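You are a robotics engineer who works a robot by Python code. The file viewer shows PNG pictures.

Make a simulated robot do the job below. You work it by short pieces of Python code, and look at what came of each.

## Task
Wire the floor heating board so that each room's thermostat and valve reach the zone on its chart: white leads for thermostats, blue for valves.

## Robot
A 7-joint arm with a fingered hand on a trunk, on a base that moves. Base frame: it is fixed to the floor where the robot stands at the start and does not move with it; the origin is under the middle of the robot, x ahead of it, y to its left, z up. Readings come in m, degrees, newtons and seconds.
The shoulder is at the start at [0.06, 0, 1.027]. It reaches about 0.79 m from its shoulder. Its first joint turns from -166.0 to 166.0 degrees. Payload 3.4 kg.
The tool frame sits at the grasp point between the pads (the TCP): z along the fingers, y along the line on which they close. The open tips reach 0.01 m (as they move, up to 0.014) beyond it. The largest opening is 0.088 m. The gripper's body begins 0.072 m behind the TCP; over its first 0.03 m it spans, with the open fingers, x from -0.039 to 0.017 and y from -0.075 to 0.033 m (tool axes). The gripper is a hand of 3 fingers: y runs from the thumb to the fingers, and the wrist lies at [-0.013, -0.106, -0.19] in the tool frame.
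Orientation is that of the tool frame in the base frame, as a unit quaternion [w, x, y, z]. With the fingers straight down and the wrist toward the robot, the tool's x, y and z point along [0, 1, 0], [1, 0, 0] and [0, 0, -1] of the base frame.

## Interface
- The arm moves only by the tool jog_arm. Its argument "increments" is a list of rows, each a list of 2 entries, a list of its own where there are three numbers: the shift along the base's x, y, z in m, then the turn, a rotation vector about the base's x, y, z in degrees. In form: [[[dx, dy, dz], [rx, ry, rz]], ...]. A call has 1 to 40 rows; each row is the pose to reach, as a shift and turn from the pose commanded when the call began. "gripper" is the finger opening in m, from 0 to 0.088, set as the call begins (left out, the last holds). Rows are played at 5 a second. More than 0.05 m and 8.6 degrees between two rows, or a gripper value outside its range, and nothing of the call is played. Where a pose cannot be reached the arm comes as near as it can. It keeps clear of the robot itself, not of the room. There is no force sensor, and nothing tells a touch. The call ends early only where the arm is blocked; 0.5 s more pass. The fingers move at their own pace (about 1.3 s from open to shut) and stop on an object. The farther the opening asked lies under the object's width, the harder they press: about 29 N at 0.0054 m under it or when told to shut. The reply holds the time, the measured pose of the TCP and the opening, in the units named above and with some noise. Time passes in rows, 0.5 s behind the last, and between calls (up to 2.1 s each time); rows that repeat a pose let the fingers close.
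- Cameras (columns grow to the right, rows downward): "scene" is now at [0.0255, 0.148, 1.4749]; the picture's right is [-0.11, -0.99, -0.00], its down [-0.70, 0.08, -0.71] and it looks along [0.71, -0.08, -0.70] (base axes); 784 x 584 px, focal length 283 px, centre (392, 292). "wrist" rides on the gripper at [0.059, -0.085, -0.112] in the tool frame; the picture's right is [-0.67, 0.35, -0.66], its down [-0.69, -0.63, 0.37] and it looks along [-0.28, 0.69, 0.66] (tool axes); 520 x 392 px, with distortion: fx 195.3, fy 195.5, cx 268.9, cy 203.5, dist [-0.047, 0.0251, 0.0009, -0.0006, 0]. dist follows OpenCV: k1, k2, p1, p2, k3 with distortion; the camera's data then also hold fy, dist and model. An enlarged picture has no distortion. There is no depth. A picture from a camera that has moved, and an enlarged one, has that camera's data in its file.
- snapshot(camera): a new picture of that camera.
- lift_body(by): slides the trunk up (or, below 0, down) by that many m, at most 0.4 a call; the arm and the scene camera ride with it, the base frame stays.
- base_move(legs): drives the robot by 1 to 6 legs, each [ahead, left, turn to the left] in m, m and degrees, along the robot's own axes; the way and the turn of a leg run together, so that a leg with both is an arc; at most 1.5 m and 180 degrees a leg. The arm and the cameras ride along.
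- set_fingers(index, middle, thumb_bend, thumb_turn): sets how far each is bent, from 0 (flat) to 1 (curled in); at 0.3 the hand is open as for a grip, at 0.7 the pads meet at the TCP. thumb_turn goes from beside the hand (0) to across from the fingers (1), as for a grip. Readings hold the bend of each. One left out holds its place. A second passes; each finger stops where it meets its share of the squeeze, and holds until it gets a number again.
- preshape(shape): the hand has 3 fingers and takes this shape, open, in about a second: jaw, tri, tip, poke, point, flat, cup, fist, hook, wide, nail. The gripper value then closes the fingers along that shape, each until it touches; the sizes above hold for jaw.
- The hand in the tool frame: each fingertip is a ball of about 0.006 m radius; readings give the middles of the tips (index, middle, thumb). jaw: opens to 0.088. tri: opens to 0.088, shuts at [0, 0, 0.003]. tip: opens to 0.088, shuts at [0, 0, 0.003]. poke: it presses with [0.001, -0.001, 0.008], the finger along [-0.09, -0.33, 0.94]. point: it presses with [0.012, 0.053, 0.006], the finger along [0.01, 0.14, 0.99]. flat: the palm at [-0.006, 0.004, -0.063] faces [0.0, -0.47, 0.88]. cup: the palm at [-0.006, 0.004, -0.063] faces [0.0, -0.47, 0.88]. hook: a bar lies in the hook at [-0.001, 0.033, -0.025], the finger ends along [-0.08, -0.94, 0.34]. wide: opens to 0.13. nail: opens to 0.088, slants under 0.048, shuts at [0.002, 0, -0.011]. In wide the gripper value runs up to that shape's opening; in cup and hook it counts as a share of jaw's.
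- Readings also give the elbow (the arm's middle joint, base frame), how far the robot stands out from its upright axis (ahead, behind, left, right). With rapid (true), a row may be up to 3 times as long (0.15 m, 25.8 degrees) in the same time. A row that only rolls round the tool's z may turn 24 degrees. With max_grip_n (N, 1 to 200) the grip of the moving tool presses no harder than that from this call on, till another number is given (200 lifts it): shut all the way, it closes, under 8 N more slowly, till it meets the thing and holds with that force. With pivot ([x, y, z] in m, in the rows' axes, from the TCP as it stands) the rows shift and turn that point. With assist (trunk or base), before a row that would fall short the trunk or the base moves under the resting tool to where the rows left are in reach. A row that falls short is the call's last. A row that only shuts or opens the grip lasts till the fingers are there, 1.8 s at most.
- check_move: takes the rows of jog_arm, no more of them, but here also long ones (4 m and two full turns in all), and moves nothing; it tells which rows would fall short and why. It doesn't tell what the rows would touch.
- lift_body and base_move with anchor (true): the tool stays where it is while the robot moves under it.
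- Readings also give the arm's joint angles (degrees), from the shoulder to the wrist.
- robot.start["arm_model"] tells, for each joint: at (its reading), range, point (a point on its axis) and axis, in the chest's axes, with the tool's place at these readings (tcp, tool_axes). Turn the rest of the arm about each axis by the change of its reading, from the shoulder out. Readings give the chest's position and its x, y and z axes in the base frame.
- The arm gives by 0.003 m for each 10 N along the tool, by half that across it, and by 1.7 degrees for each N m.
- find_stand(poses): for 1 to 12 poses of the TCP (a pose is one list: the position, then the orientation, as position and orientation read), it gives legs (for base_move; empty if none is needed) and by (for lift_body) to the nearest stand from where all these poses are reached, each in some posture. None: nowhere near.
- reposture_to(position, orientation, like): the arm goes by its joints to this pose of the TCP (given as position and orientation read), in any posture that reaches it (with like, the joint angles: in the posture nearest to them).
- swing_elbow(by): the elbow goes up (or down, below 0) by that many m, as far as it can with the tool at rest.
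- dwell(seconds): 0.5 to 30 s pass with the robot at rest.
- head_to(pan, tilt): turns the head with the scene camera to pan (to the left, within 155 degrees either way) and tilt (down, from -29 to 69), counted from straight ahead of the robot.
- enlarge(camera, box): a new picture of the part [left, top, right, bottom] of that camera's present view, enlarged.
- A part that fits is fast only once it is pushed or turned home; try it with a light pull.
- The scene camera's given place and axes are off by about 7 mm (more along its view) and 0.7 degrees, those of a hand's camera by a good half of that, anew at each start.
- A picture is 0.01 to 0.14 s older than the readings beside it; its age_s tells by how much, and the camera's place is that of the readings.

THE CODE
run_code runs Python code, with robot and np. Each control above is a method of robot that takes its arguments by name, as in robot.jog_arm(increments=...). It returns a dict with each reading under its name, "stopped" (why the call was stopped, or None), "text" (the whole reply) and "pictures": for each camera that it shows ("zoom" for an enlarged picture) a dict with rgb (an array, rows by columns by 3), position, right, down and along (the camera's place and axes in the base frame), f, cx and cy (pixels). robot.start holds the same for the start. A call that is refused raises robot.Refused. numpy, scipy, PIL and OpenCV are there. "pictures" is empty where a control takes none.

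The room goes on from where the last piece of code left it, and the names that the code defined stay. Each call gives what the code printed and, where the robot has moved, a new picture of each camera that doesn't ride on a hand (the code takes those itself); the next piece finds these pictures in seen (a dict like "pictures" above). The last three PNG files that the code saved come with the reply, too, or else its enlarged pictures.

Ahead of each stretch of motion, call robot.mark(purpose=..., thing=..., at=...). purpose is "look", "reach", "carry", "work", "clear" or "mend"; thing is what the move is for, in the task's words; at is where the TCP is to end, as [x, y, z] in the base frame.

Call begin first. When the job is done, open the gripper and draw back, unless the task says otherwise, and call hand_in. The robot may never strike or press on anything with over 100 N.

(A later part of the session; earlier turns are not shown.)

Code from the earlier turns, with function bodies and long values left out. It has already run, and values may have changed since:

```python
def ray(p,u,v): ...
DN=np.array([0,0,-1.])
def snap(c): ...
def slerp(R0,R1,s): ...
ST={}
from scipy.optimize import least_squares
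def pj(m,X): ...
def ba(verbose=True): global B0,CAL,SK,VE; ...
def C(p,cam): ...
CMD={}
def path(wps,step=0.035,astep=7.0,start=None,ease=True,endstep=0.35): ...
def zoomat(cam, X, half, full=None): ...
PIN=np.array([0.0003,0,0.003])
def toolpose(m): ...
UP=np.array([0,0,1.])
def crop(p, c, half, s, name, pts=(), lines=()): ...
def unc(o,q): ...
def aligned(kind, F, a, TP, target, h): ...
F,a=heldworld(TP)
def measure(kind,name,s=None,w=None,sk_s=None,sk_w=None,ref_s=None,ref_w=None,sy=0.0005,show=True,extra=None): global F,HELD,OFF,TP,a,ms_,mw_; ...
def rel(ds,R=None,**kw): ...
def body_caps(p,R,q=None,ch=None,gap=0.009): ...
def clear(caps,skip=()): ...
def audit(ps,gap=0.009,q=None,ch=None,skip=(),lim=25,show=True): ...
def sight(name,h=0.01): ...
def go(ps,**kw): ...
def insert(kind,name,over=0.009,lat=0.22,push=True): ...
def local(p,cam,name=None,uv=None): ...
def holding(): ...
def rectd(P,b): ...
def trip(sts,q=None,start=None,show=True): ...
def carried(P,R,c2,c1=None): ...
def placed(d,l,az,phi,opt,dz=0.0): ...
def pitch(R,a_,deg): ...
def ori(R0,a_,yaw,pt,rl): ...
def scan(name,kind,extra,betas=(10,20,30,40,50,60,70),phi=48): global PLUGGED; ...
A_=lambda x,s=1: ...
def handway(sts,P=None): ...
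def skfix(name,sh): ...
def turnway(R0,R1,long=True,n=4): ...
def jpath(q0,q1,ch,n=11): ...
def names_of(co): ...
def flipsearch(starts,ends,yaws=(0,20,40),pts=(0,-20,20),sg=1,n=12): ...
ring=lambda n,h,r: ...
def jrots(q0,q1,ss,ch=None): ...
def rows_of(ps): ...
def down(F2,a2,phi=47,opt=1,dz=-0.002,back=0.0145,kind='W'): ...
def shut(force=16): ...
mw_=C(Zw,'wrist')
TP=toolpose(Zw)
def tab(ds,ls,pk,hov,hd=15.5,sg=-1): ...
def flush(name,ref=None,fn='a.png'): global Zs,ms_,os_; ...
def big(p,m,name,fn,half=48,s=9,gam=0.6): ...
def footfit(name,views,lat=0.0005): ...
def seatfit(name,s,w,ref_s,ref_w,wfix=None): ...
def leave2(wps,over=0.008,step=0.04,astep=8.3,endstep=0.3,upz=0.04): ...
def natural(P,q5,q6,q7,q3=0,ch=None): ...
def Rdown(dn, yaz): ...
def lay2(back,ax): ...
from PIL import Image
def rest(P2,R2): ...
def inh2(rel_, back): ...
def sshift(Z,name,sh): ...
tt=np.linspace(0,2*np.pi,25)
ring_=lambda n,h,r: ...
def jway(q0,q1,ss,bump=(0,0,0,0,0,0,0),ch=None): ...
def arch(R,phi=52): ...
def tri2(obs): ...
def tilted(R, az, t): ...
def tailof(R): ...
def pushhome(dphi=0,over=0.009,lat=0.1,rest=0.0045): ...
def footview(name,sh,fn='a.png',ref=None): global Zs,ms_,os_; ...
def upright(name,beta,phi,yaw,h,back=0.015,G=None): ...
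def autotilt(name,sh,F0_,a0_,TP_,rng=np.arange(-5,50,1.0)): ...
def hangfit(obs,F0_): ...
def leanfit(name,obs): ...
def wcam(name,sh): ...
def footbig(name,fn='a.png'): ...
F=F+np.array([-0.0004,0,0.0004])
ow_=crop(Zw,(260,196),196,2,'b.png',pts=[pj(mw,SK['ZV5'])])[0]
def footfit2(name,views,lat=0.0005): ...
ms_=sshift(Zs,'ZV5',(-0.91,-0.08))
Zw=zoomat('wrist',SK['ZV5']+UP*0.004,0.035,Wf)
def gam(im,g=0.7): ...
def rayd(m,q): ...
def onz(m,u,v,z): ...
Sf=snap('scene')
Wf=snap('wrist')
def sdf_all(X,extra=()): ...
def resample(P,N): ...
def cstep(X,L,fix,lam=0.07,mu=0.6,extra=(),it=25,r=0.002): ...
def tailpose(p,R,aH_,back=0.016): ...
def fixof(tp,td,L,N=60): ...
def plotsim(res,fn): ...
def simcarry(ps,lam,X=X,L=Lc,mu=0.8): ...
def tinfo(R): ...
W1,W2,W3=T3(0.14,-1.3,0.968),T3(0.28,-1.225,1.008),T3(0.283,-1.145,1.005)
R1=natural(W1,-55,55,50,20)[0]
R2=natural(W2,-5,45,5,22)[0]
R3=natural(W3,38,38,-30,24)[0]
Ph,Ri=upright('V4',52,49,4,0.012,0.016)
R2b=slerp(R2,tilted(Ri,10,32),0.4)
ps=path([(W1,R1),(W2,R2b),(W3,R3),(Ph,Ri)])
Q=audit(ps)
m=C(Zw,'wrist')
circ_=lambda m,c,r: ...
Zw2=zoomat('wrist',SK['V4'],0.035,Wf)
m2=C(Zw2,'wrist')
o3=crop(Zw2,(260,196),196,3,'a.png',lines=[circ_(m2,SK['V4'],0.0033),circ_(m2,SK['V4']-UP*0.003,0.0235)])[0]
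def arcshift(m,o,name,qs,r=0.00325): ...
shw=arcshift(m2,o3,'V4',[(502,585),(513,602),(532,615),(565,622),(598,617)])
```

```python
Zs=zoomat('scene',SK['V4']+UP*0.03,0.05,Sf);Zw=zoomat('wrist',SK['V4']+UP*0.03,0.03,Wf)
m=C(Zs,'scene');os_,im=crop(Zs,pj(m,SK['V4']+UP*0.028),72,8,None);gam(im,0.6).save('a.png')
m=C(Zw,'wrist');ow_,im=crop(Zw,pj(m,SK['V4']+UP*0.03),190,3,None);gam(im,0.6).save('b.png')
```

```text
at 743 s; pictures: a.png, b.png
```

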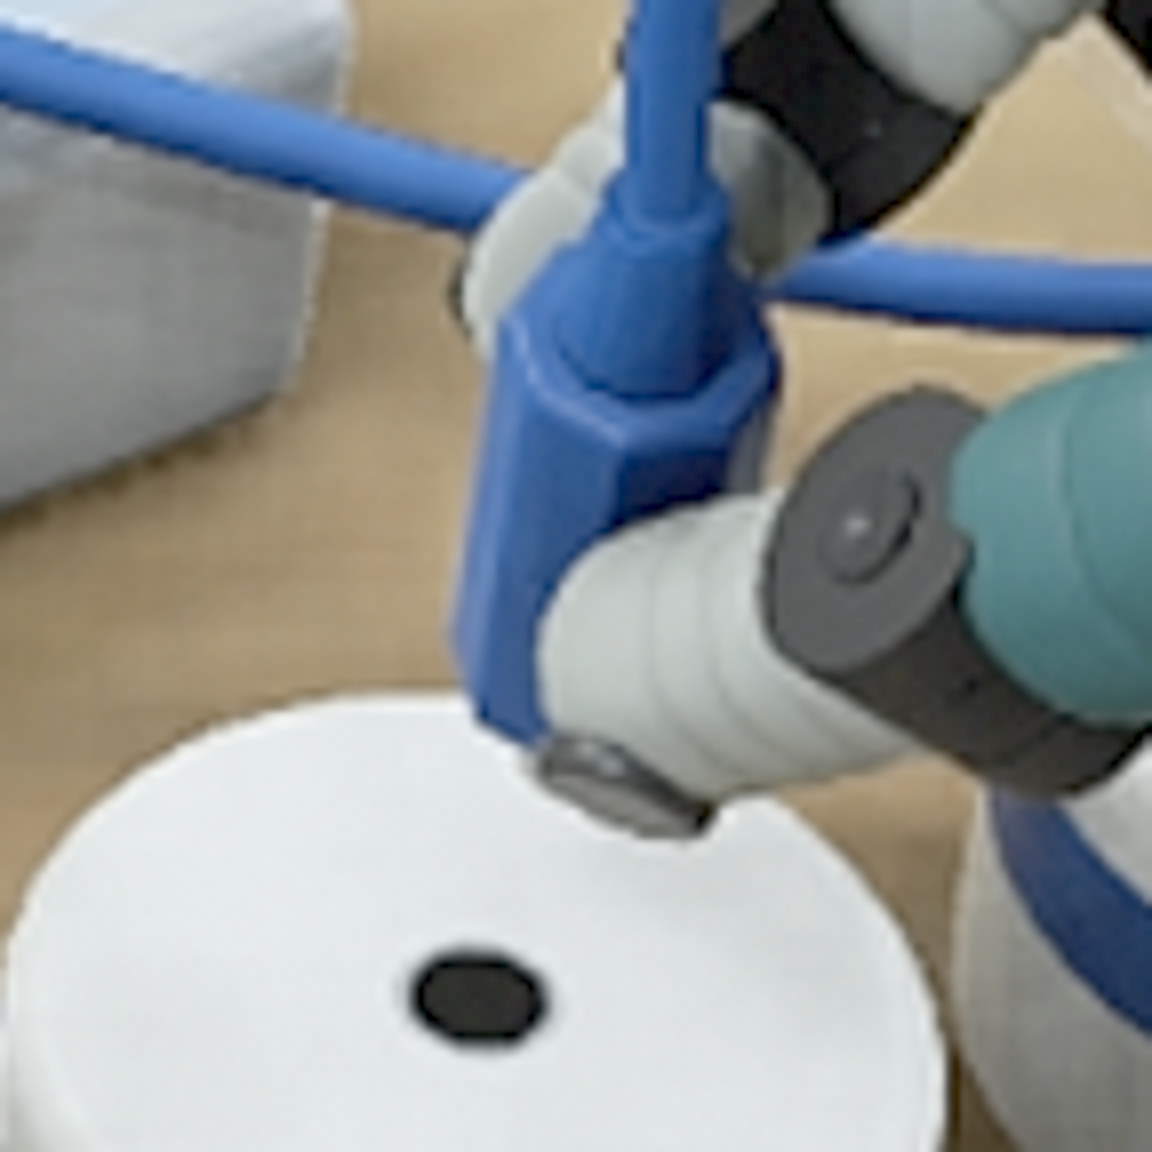

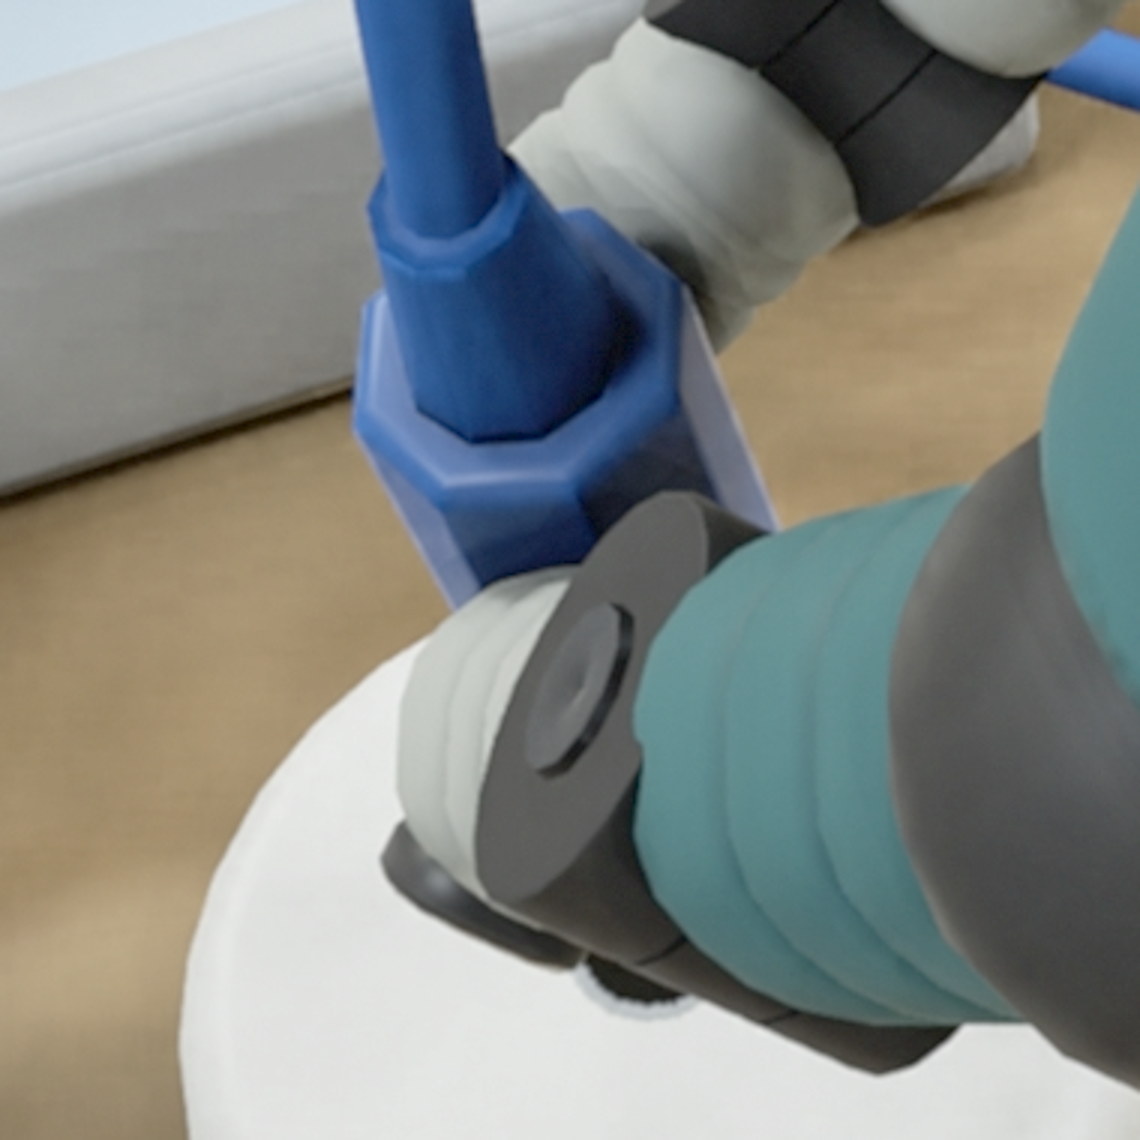

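```python
def octfit(name,sv,wv,shw,sks,sface={},wline={},sline={},srel=None,wrel=None,stip=None,fn='c.png'):
    global F,a,TP,ms_,mw_,OFF
    ms_=local(Zs,'scene',name,unc(os_,sks)) if len(sks)==2 else sshift(Zs,name,sks[:2]);mw_=wcam(name,shw)
    p,R=toolpose(Zw);OFF=mw_['position']-C(Zw,'wrist')['position'];TP=(p+OFF,R)
    def geo(x):
        a_=np.array([x[3],x[4],-1.]);a_/=np.linalg.norm(a_);e1=np.array([1.,0,0]);e1-=a_*(a_@e1);e1/=np.linalg.norm(e1);e2=np.cross(e1,a_)
        V=lambda k,s:x[:3]+s*a_+x[6]*(e1*np.cos(x[5]+k*np.pi/4)+e2*np.sin(x[5]+k*np.pi/4));return a_,V
    def res(x):
        a_,V=geo(x);out=[[(x[6]-0.0065)/0.0001,(x[7]+0.0255)/0.0003]]
        def pt(m,o,X,q,sd): out.append((pj(m,X)-unc(o,q))*((X-m['position'])@m['along'])/m['f']/sd)
        def ln(m,o,k,q,sd):
            A,B=pj(m,V(k,0)),pj(m,V(k,-0.026));t=(B-A)/np.linalg.norm(B-A);d=unc(o,q)-A;out.append([(t[0]*d[1]-t[1]*d[0])*((x[:3]-m['position'])@m['along'])/m['f']/sd])
        for k,q in sv.items(): pt(ms_,os_,V(k,x[7]),q,0.0003)
        for k,q in sface.items(): pt(ms_,os_,V(k,0),q,0.0002)
        for k,q in wv.items(): pt(mw_,ow_,V(k,x[7]),q,0.00015)
        for k,q in wline.items(): ln(mw_,ow_,k,q,0.0001)
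        for k,q in sline.items(): ln(ms_,os_,k,q,0.0002)
        if srel: pt(ms_,os_,x[:3]-0.036*a_,srel,0.0004)
        if wrel: pt(mw_,ow_,x[:3]-0.036*a_,wrel,0.00025)
        if stip: pt(ms_,os_,x[:3]+0.0065*a_,stip,0.0002)
        return np.concatenate(out)
    F0_=TP[0]+R@PIN+DN*0.016
    f=min((least_squares(res,np.r_[F0_,0,0,t,0.0065,-0.0255],x_scale=[1e-3]*3+[.03]*3+[1e-4,3e-4]) for t in np.arange(0,6.2,0.8)),key=lambda f:f.cost)
    a,V=geo(f.x);F=f.x[:3].copy();sd=np.sqrt(np.diag(np.linalg.inv(f.jac.T@f.jac)));at=R.T@a
    print('res',np.round(f.fun,1));print('r %.2f back %.1f'%(f.x[6]*1e3,f.x[7]*1e3),'sd mm',np.round(sd[:3]*1e3,2),'deg',np.round(np.degrees(sd[3:5]),1))
    print('pin end - socket mm',(F+0.0095*a-SK[name])*1000,'axis',a,'phi %.1f yaw %.1f'%(np.degrees(np.arctan2(-at[0],at[2])),np.degrees(np.arcsin(at[1]))),'pinch behind %.4f'%((F-TP[0]-R@PIN)@a))
    ims=[]
    for Z,m,h_,s_ in((Zs,ms_,72,4),(Zw,mw_,192,3)):
        L=[[pj(m,V(k,s)) for k in range(9)] for s in(0,f.x[7])]+[[pj(m,V(k,0)),pj(m,V(k,f.x[7]))] for k in range(8)]
        ims.append(crop(Z,pj(m,F-0.008*a),h_,s_*2 if Z is Zs else s_,None,lines=L,pts=[pj(m,F+0.0095*a),pj(m,SK[name])])[1].resize((640,640)))
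    W_=Image.new('RGB',(1280,640));W_.paste(ims[0],(0,0));W_.paste(ims[1],(640,0));W_.save(fn)
shw=arcshift(C(Zw,'wrist'),ow_,'V4',[(586,958),(600,980),(622,997),(650,1002),(686,995)])
octfit('V4',{0:(500,322),1:(520,398),2:(620,455),3:(730,442),4:(780,372)},{0:(363,305),1:(353,425),2:(440,508),3:(577,495),4:(682,408),5:(685,285),6:(593,209)},shw,(478,998),sface={0:(450,635),1:(477,718)},wline={1:(453,608),5:(780,528)},srel=(668,203),wrel=(447,205))
```

```text
shift [-0.4713 -1.3713] [ 0.03 -0.04  0.02 -0.02  0.02]
scene socket shift mm [-1.1904 -0.3288]
res [-1.1  1.2  0.6 -0.2  1.3  1.6  0.4  1.   0.1  0.8  1.2  0.4 -0.4  0.3 -1.   1.3  0.2 -0.5 -0.3 -0.2 -0.3 -0.2 -0.4  1.1 -1.1 -0.7 -0.4 -0.5  0.3 -0.9 -0.8
 -0.2  0.5  0.3 -0.2 -0.7]
r 6.39 back -25.1 sd mm [0.19 0.1  0.22] deg [0.4 0.3]
pin end - socket mm [ 2.6729 -3.0421 11.8969] axis [ 0.1746 -0.0429 -0.9837] phi 49.5 yaw 14.4 pinch behind 0.0159
at 743 s; pictures: c.png
```

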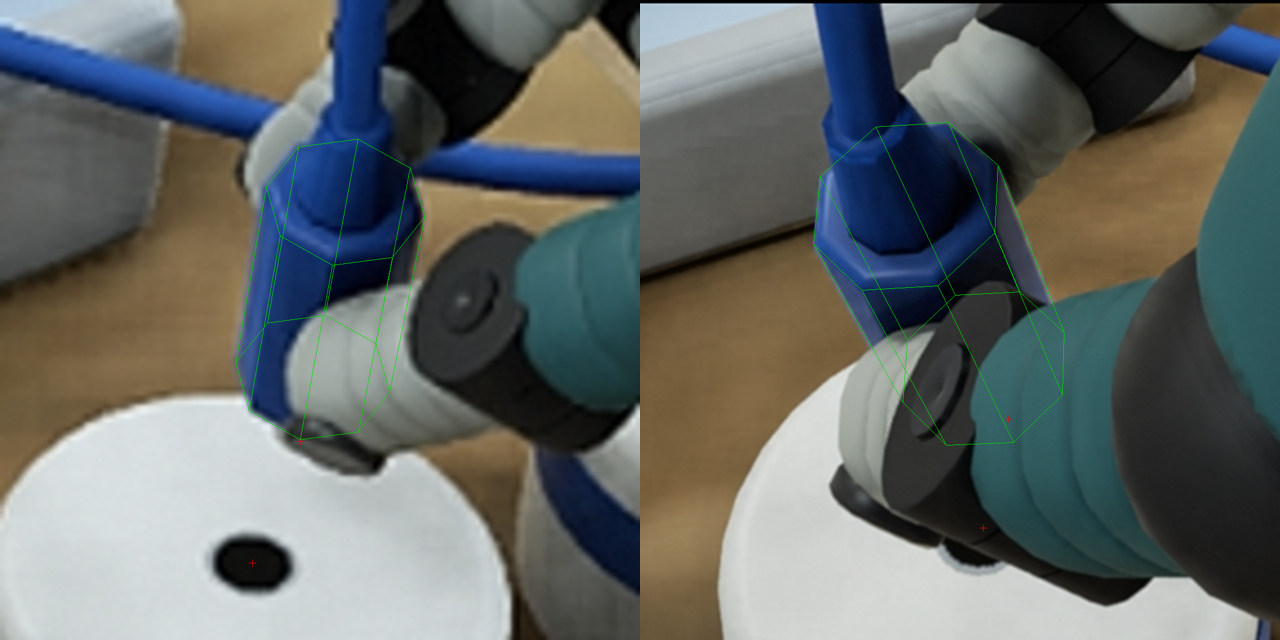

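```python
Pa,Ra=aligned('B',F,a,TP,SK['V4'],0.004);dR=Ra@TP[1].T
ps=path([(CMD['p']+Pa-TP[0],dR@CMD['R'])],step=0.006,astep=3,ease=False);Q=audit(ps);assert np.abs(Q[:,5]).min()>10
print({k:v for k,v in clear(body_caps(Pa-UP*0.0135,Ra)).items() if v[0]<20})
def octlook(name,h=0.022):
    global Wf,Sf,Zs,Zw,os_,ow_
    Wf=snap('wrist');Sf=snap('scene');Zs=zoomat('scene',SK[name]+UP*h,0.05,Sf);Zw=zoomat('wrist',SK[name]+UP*h,0.03,Wf)
    m=C(Zs,'scene');os_,im=crop(Zs,pj(m,SK[name]+UP*h),72,8,None);gam(im,0.6).save('a.png')
    m=C(Zw,'wrist');ow_,im=crop(Zw,pj(m,SK[name]+UP*h),190,3,None);gam(im,0.6).save('b.png')
go(ps);octlook('V4')
```

```text
rows 4 end q [ 87.  66.  69.  95. -21.  30.  17.] err 0.0000 margin 46 max dq 2 min|q6| 23 {'valves': (19.5, 'mid', 3)}
{'valves': (5.8, 'mid')}
t 744.2 rows 4 stop None pos [ 0.7664 -0.4663  0.9699] err mm [ 2.5 -2.   1.5] deg 0.7 gap 0.0075 q [86.8, 66.5, 69.4, 93.7, -24.0, 31.2, 18.8]
at 745 s; pictures: scene, a.png, b.png
```

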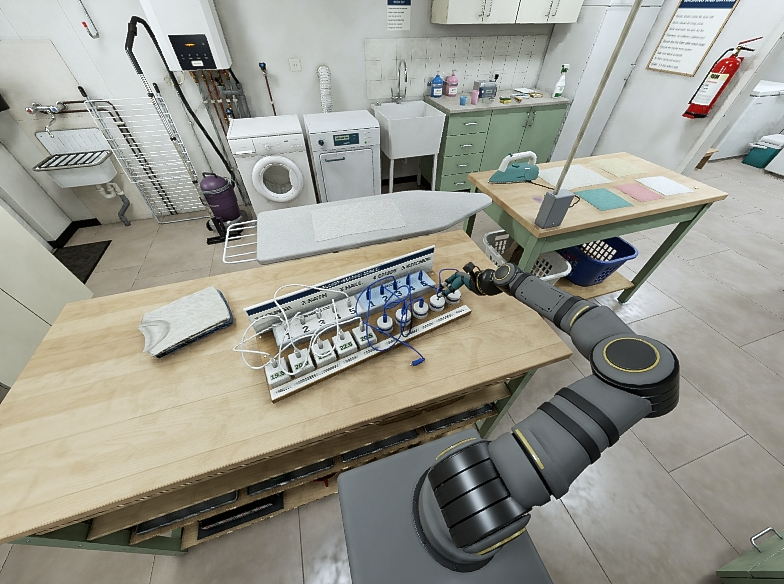

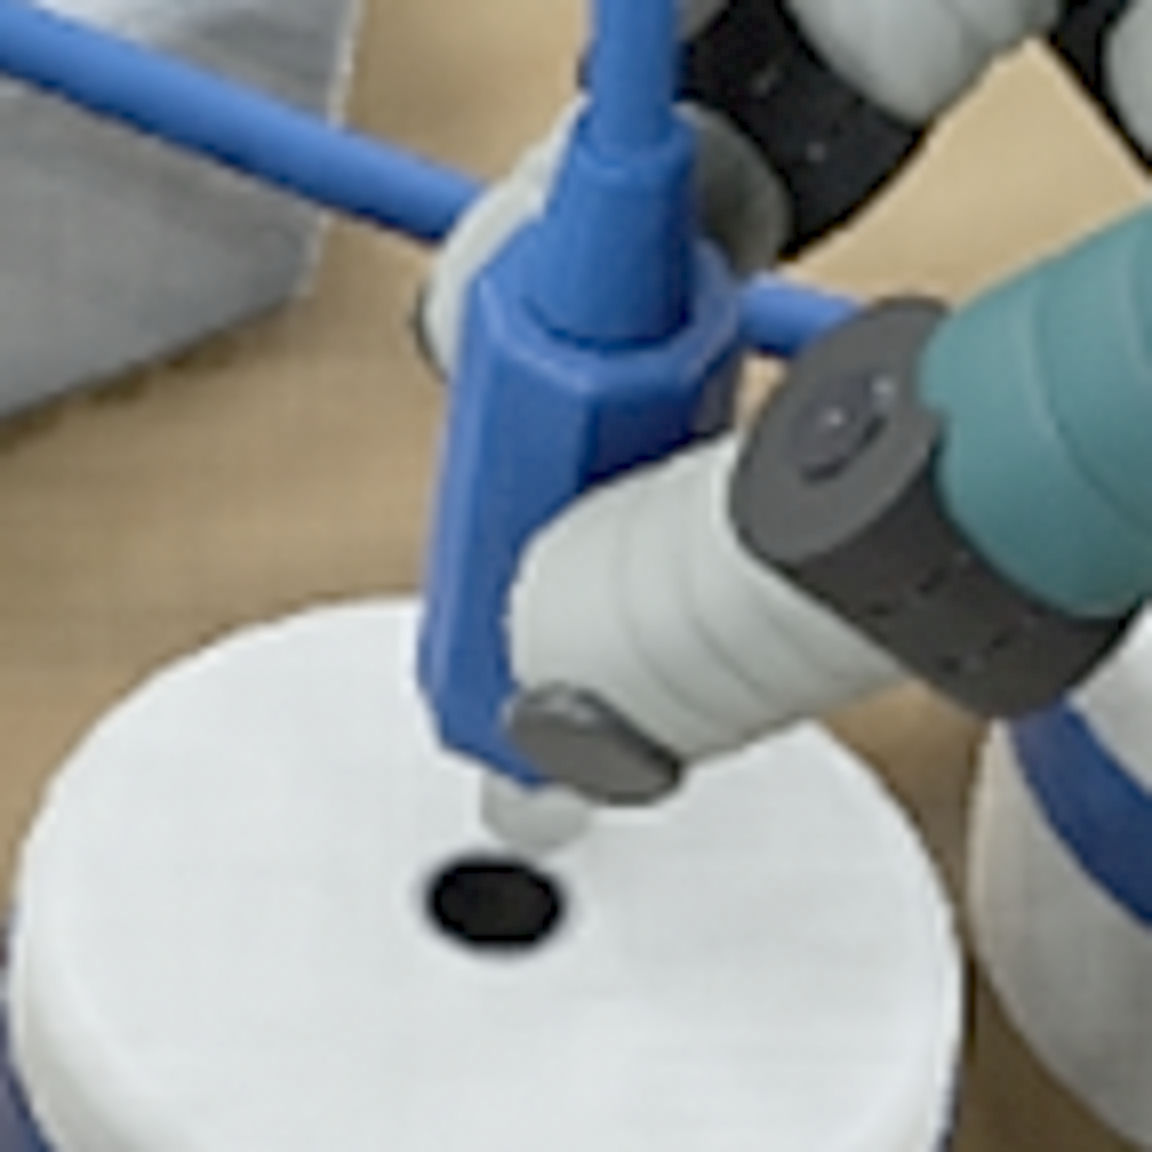

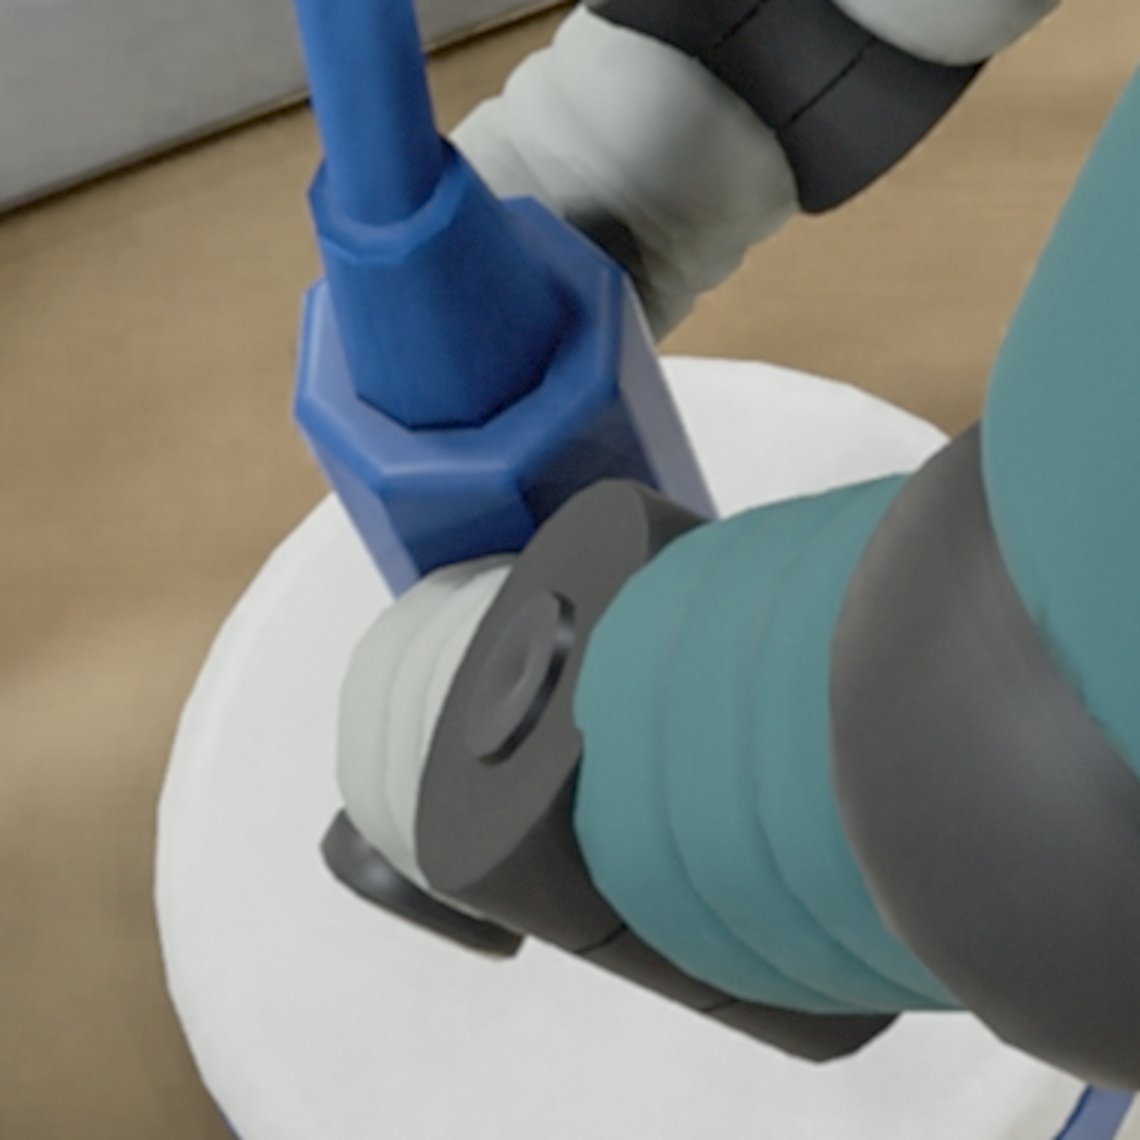

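```python
def rimshift(m,o,name,qs,Rm=None,rr_=0.003,sh=None):
    dep=(SK[name]-m['position'])@m['along'];th=np.linspace(0,2*np.pi,1500)
    def res(x):
        s_=x[:2] if sh is None else np.array(sh);R_=x[2] if Rm is None else Rm;ring=SK[name]+np.c_[R_*np.cos(th),R_*np.sin(th),-rr_+0*th];out=[]
        for q in qs:
            o_,d_=ray(m,*(unc(o,q)-s_*1e-3*m['f']/dep));out.append((np.linalg.norm(np.cross(ring-o_,d_),axis=1).min()-rr_)*1e3)
        return out
    f=least_squares(res,[-0.5,-1.,0.0195],x_scale=[1,1,1e-3],diff_step=1e-2);print('shift',f.x,np.round(f.fun,2));return f.x
x0=rimshift(m2,o3,'V4',[(105,660),(113,570),(148,468),(222,365),(345,263)],sh=(-0.48,-1.33))
qs=[(660,356),(750,361),(850,385),(945,440),(332,495),(275,548),(222,625),(182,715),(158,815),(155,890)]
x1=rimshift(C(Zw,'wrist'),ow_,'V4',qs);x2=rimshift(C(Zw,'wrist'),ow_,'V4',qs,Rm=x0[2])
shw=(x1[:2]+x2[:2])/2
octfit('V4',{0:(468,278),1:(490,355),2:(588,400),3:(697,390),4:(742,325)},{0:(303,293),1:(293,413),2:(381,497),3:(517,484),4:(622,397),5:(625,273),6:(532,197)},shw,(495,904),sface={0:(418,668),1:(443,745),2:(535,785)},wline={1:(393,596),5:(720,517)},srel=(634,138),wrel=(387,193),stip=(535,792))
```

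```text
shift [-0.5    -0.5474  0.0188] [ 0.08  0.12  0.11 -0.14 -0.21]
shift [-1.6305 -0.3156  0.0188] [ 0.07  0.05  0.1  -0.14 -0.15  0.03  0.   -0.03  0.03  0.03]
shift [-1.6655 -0.3765  0.0195] [ 0.06  0.04  0.11 -0.11 -0.17  0.02 -0.   -0.02  0.05  0.06]
scene socket shift mm [-1.2582 -0.2461]
res [-1.   0.9  0.3  0.4  1.1  0.2  0.6  0.3  0.2  0.1  1.7  0.6 -0.9  0.3 -0.6 -0.  -0.5  1.3  0.2  0.  -0.2  0.2 -0.4 -0.2 -0.3  0.9 -1.1 -0.9 -0.5 -0.4  0.5
 -0.5 -0.5 -0.3  0.4 -0.4 -0.2 -0.5  0.6 -0.3]
r 6.40 back -25.2 sd mm [0.15 0.08 0.17] deg [0.3 0.2]
pin end - socket mm [ 0.5948 -1.2806  3.9871] axis [-0.0026 -0.0148 -0.9999] phi 49.8 yaw 14.1 pinch behind 0.0163
at 745 s; pictures: c.png
```

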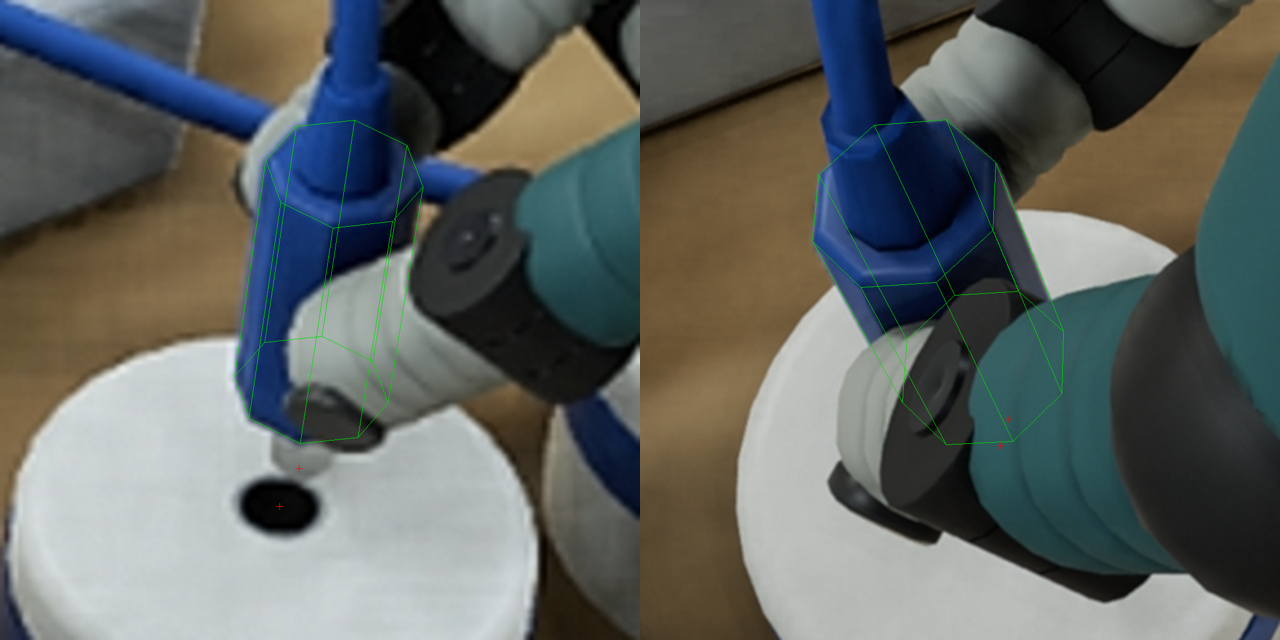

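```python
robot.mark(purpose='work',thing='blue lead plug into the KITCHEN valve socket',at=[float(v) for v in CMD['p']-UP*0.0135])
ok=insert('B','V4',push=False);octlook('V4',0.018)
```

```text
t 746.1 rows 5 stop None pos [ 0.7656 -0.4654  0.9618] err mm [ 2.3 -2.4  2.4] deg 0.5 gap 0.007 q [86.8, 67.7, 68.9, 93.7, -24.1, 30.6, 17.9]
entered: moved [-0.8  0.9 -8.1] asked [-0.5948  1.2806 -8.9871]
at 746 s; pictures: scene, a.png, b.png
```

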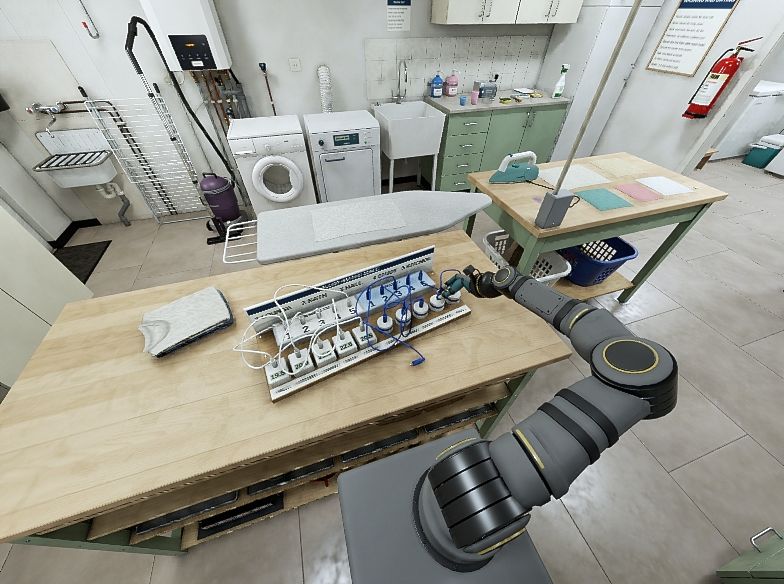

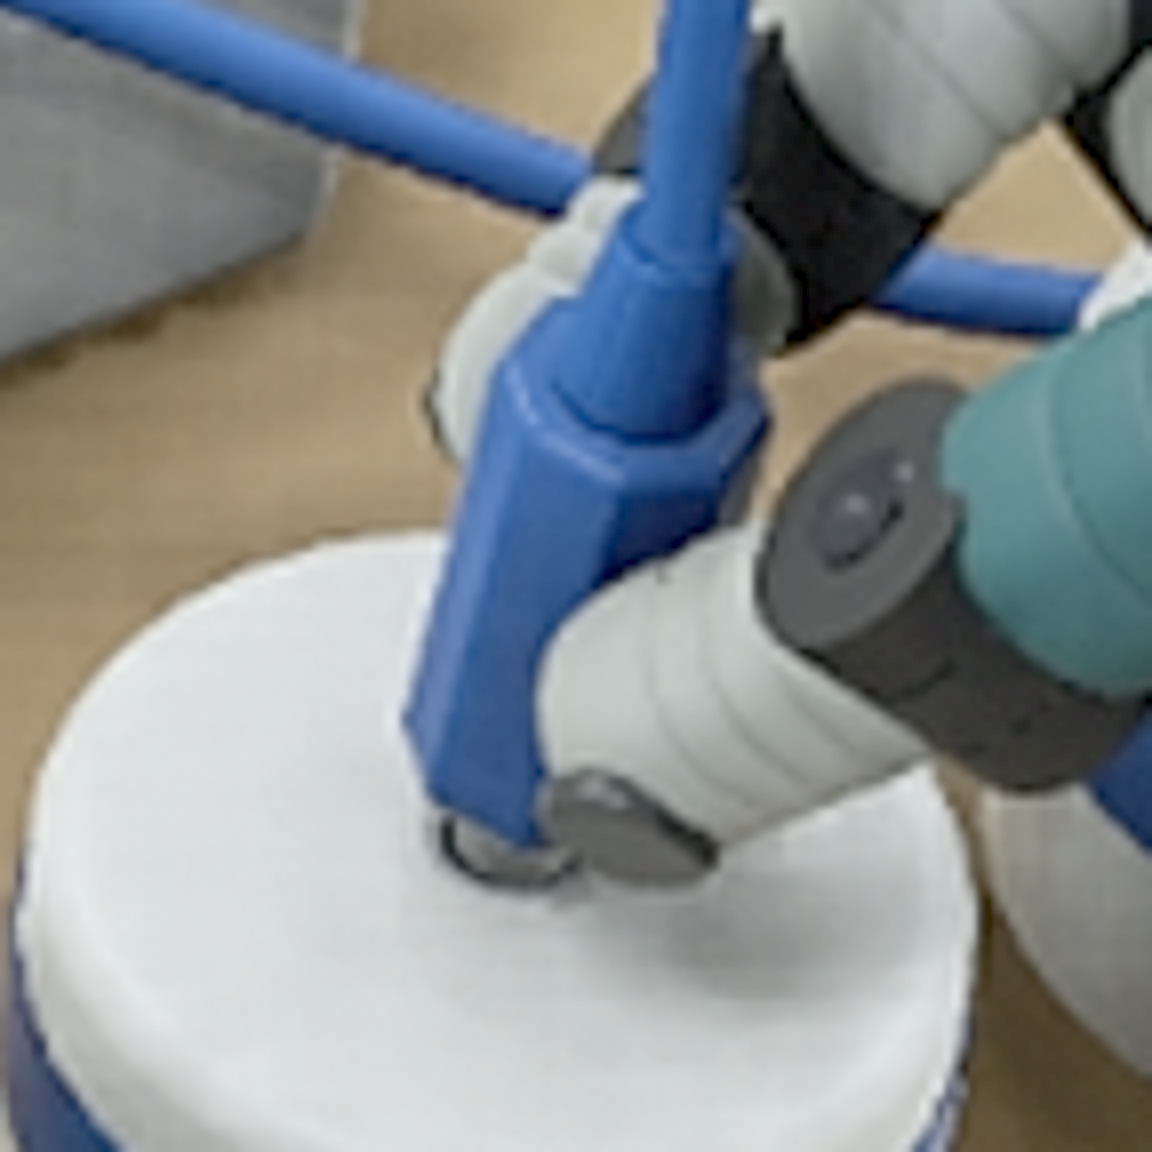

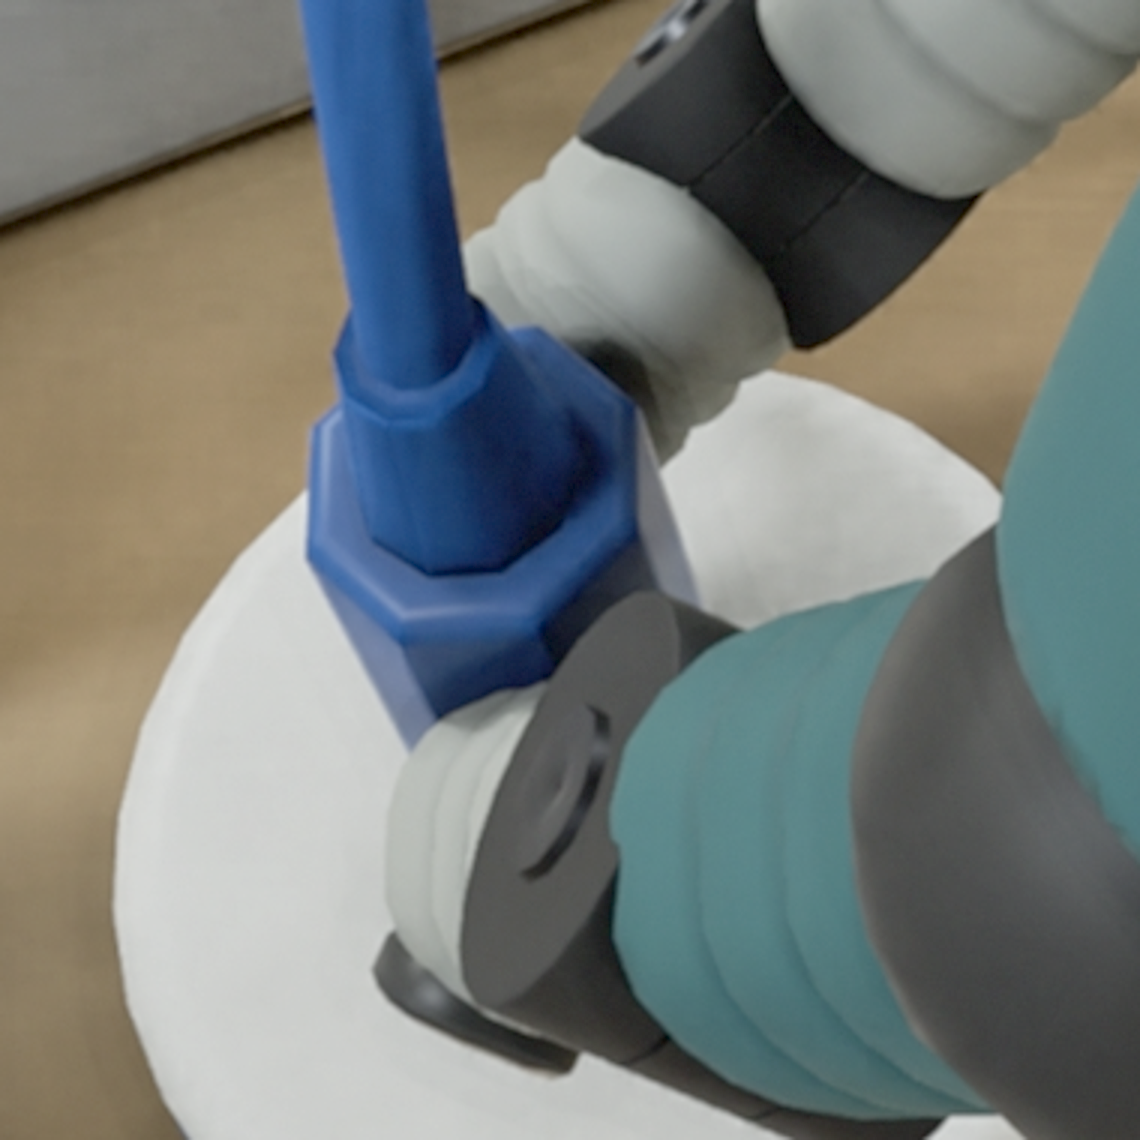

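```python
x1=rimshift(C(Zw,'wrist'),ow_,'V4',[(775,371),(850,395),(930,435),(1000,490),(305,492),(240,555),(185,635),(140,725),(117,820),(114,910)],Rm=0.0188);shw=x1[:2]
octfit('V4',{0:(497,368),1:(518,450),2:(615,498),3:(722,492),4:(770,420)},{0:(312,428),1:(307,552),2:(400,643),3:(540,632),4:(640,535),5:(636,406),6:(538,327)},shw,(510,838),sface={0:(402,722),1:(430,797),2:(525,845)},wline={1:(411,750),5:(699,605)},srel=(682,245),wrel=(412,355))
print('pinch',(TP[0]+TP[1]@PIN-SK['V4'])*1000,'face',(F-SK['V4'])*1000)
```

```text
shift [-2.3637  0.8803  0.0195] [-0.03 -0.02  0.08  0.16 -0.12 -0.05 -0.08  0.09  0.13  0.12]
scene socket shift mm [-1.1497 -0.3187]
res [-1.3  1.4  0.4 -0.1  1.6 -0.3  1.1  0.2  0.5 -0.3  1.1  0.9 -0.5 -0.5 -0.6  0.8 -1.4  1.4 -0.4  0.4 -0.3  0.9 -0.2 -0.4 -0.6 -0.  -1.2 -0.5 -0.5  0.1  0.3
 -0.2 -0.4 -1.2  0.3 -0.8  0.1 -0.9]
r 6.37 back -25.1 sd mm [0.15 0.09 0.18] deg [0.3 0.2]
pin end - socket mm [ 0.3899  0.1637 -3.1672] axis [ 0.069   0.0576 -0.996 ] phi 45.4 yaw 17.4 pinch behind 0.0163
pinch [ 2.598  -0.5498 22.8312] face [-0.2652 -0.3833  6.2943]
at 746 s; pictures: c.png
```

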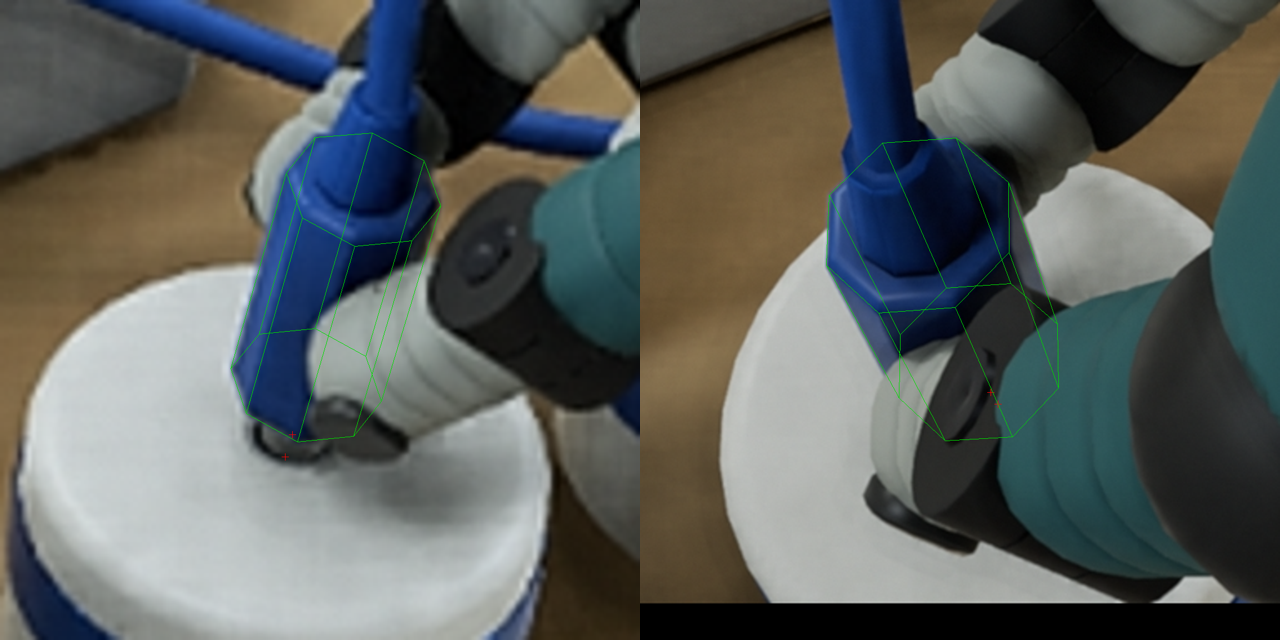

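```python
def push2(shift,rest,over=0.009,lat=0.28):
    p0,R0=CMD['p'].copy(),CMD['R'].copy();zh=R0[:,2]*[1,1,0];zh/=np.linalg.norm(zh);s=np.array([*shift,0])
    ds=[s*0.7+UP*0.0004,s,s-UP*rest*0.5+zh*0.0003,s-UP*rest+zh*0.0006]+[s-UP*(rest+over*k)+zh*max(0.0006,lat*over*k) for k in(0.35,0.7,1,1)]
    pb=np.array(ST['position']);r=rel(ds,gripper=0.0,max_grip_n=200);print('pushed: moved',(np.array(r['position'])-pb)*1000);holding()
push2((0.0014,0.0013),0.0045);octlook('V4',0.016)
```

```text
t 748.4 rows 8 stop None pos [ 0.7656 -0.4608  0.9493] err mm [ 0.9 -1.6  3.4] deg 0.4 gap 0.0 q [85.8, 68.9, 67.6, 93.9, -24.5, 28.9, 17.4]
pushed: moved [  0.    4.6 -12.5]
tips apart -0.0064 [ 0.0023 -0.0044  0.0016] [-0.0056  0.002   0.0005]
at 750 s; pictures: scene, a.png, b.png
```

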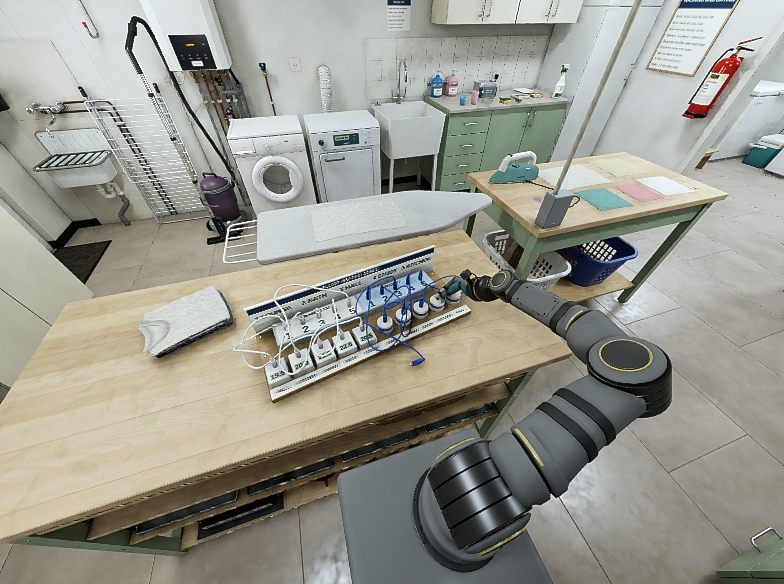

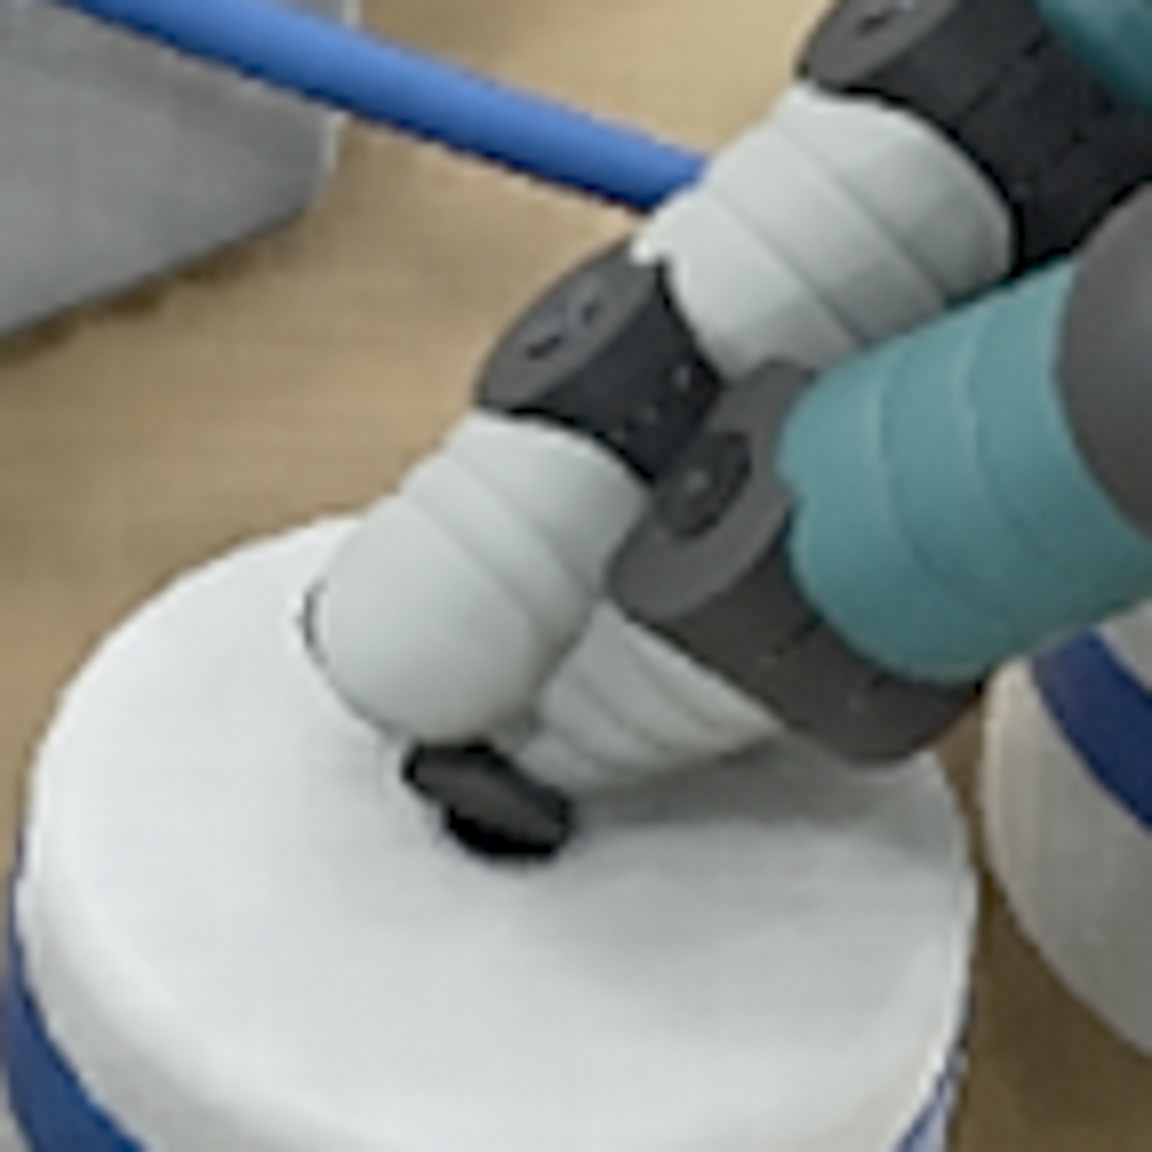

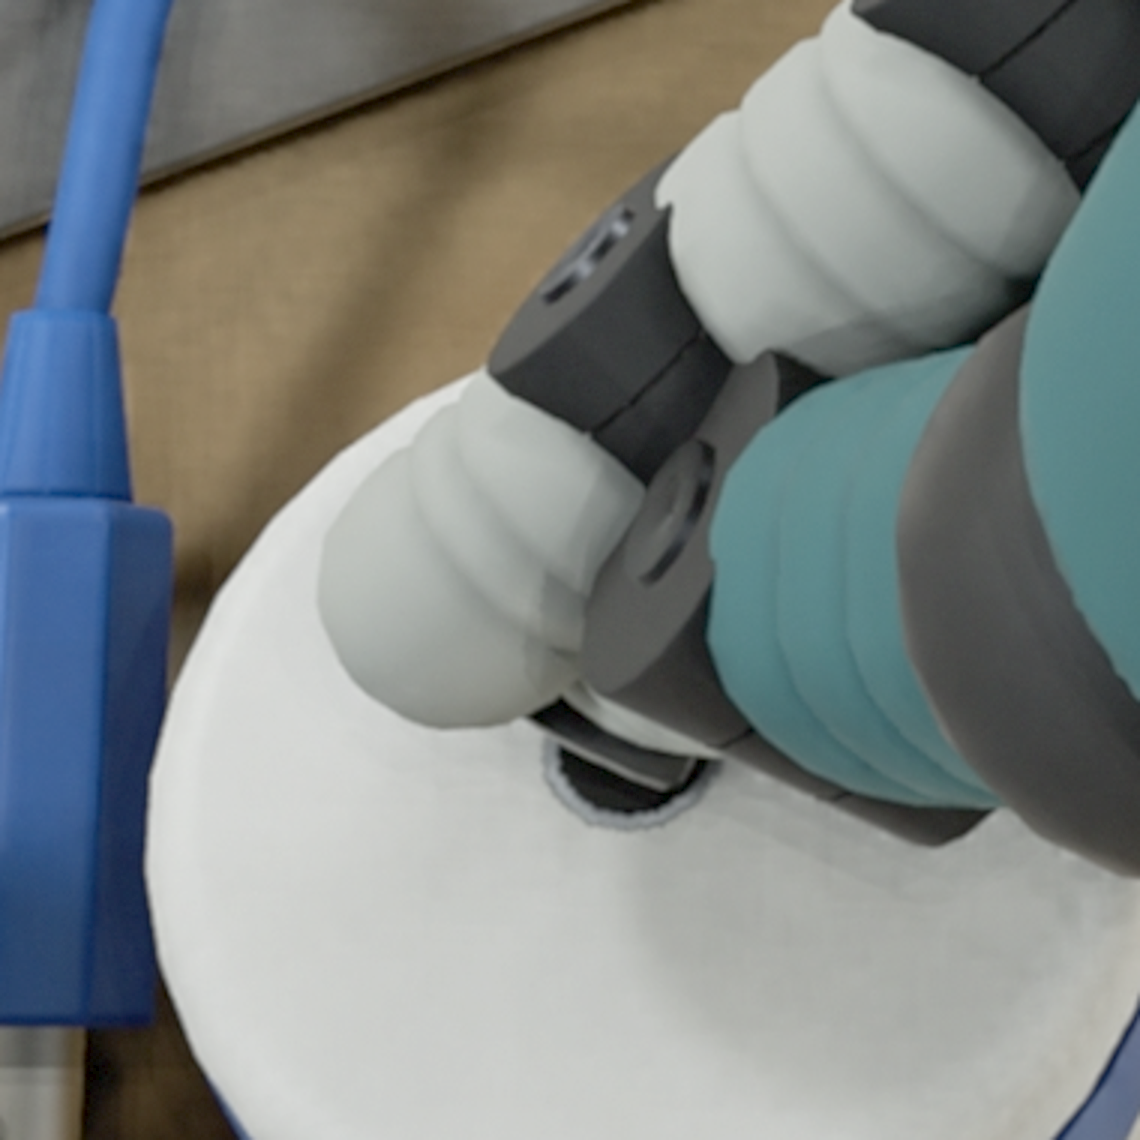

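```python
Sf=snap('scene');Wf=snap('wrist')
Z3=zoomat('scene',SK['V4']+UP*0.01,0.14,Sf);Image.fromarray(Z3['rgb']).resize((1176,876)).save('a.png')
Image.fromarray(Wf['rgb']).resize((1040,784)).save('b.png')
Zw=zoomat('wrist',(SK['V4']+SK['V3'])/2,0.07,Wf);Image.fromarray(Zw['rgb']).resize((1040,784)).save('c.png')
```

```text
at 753 s; pictures: a.png, b.png, c.png
```

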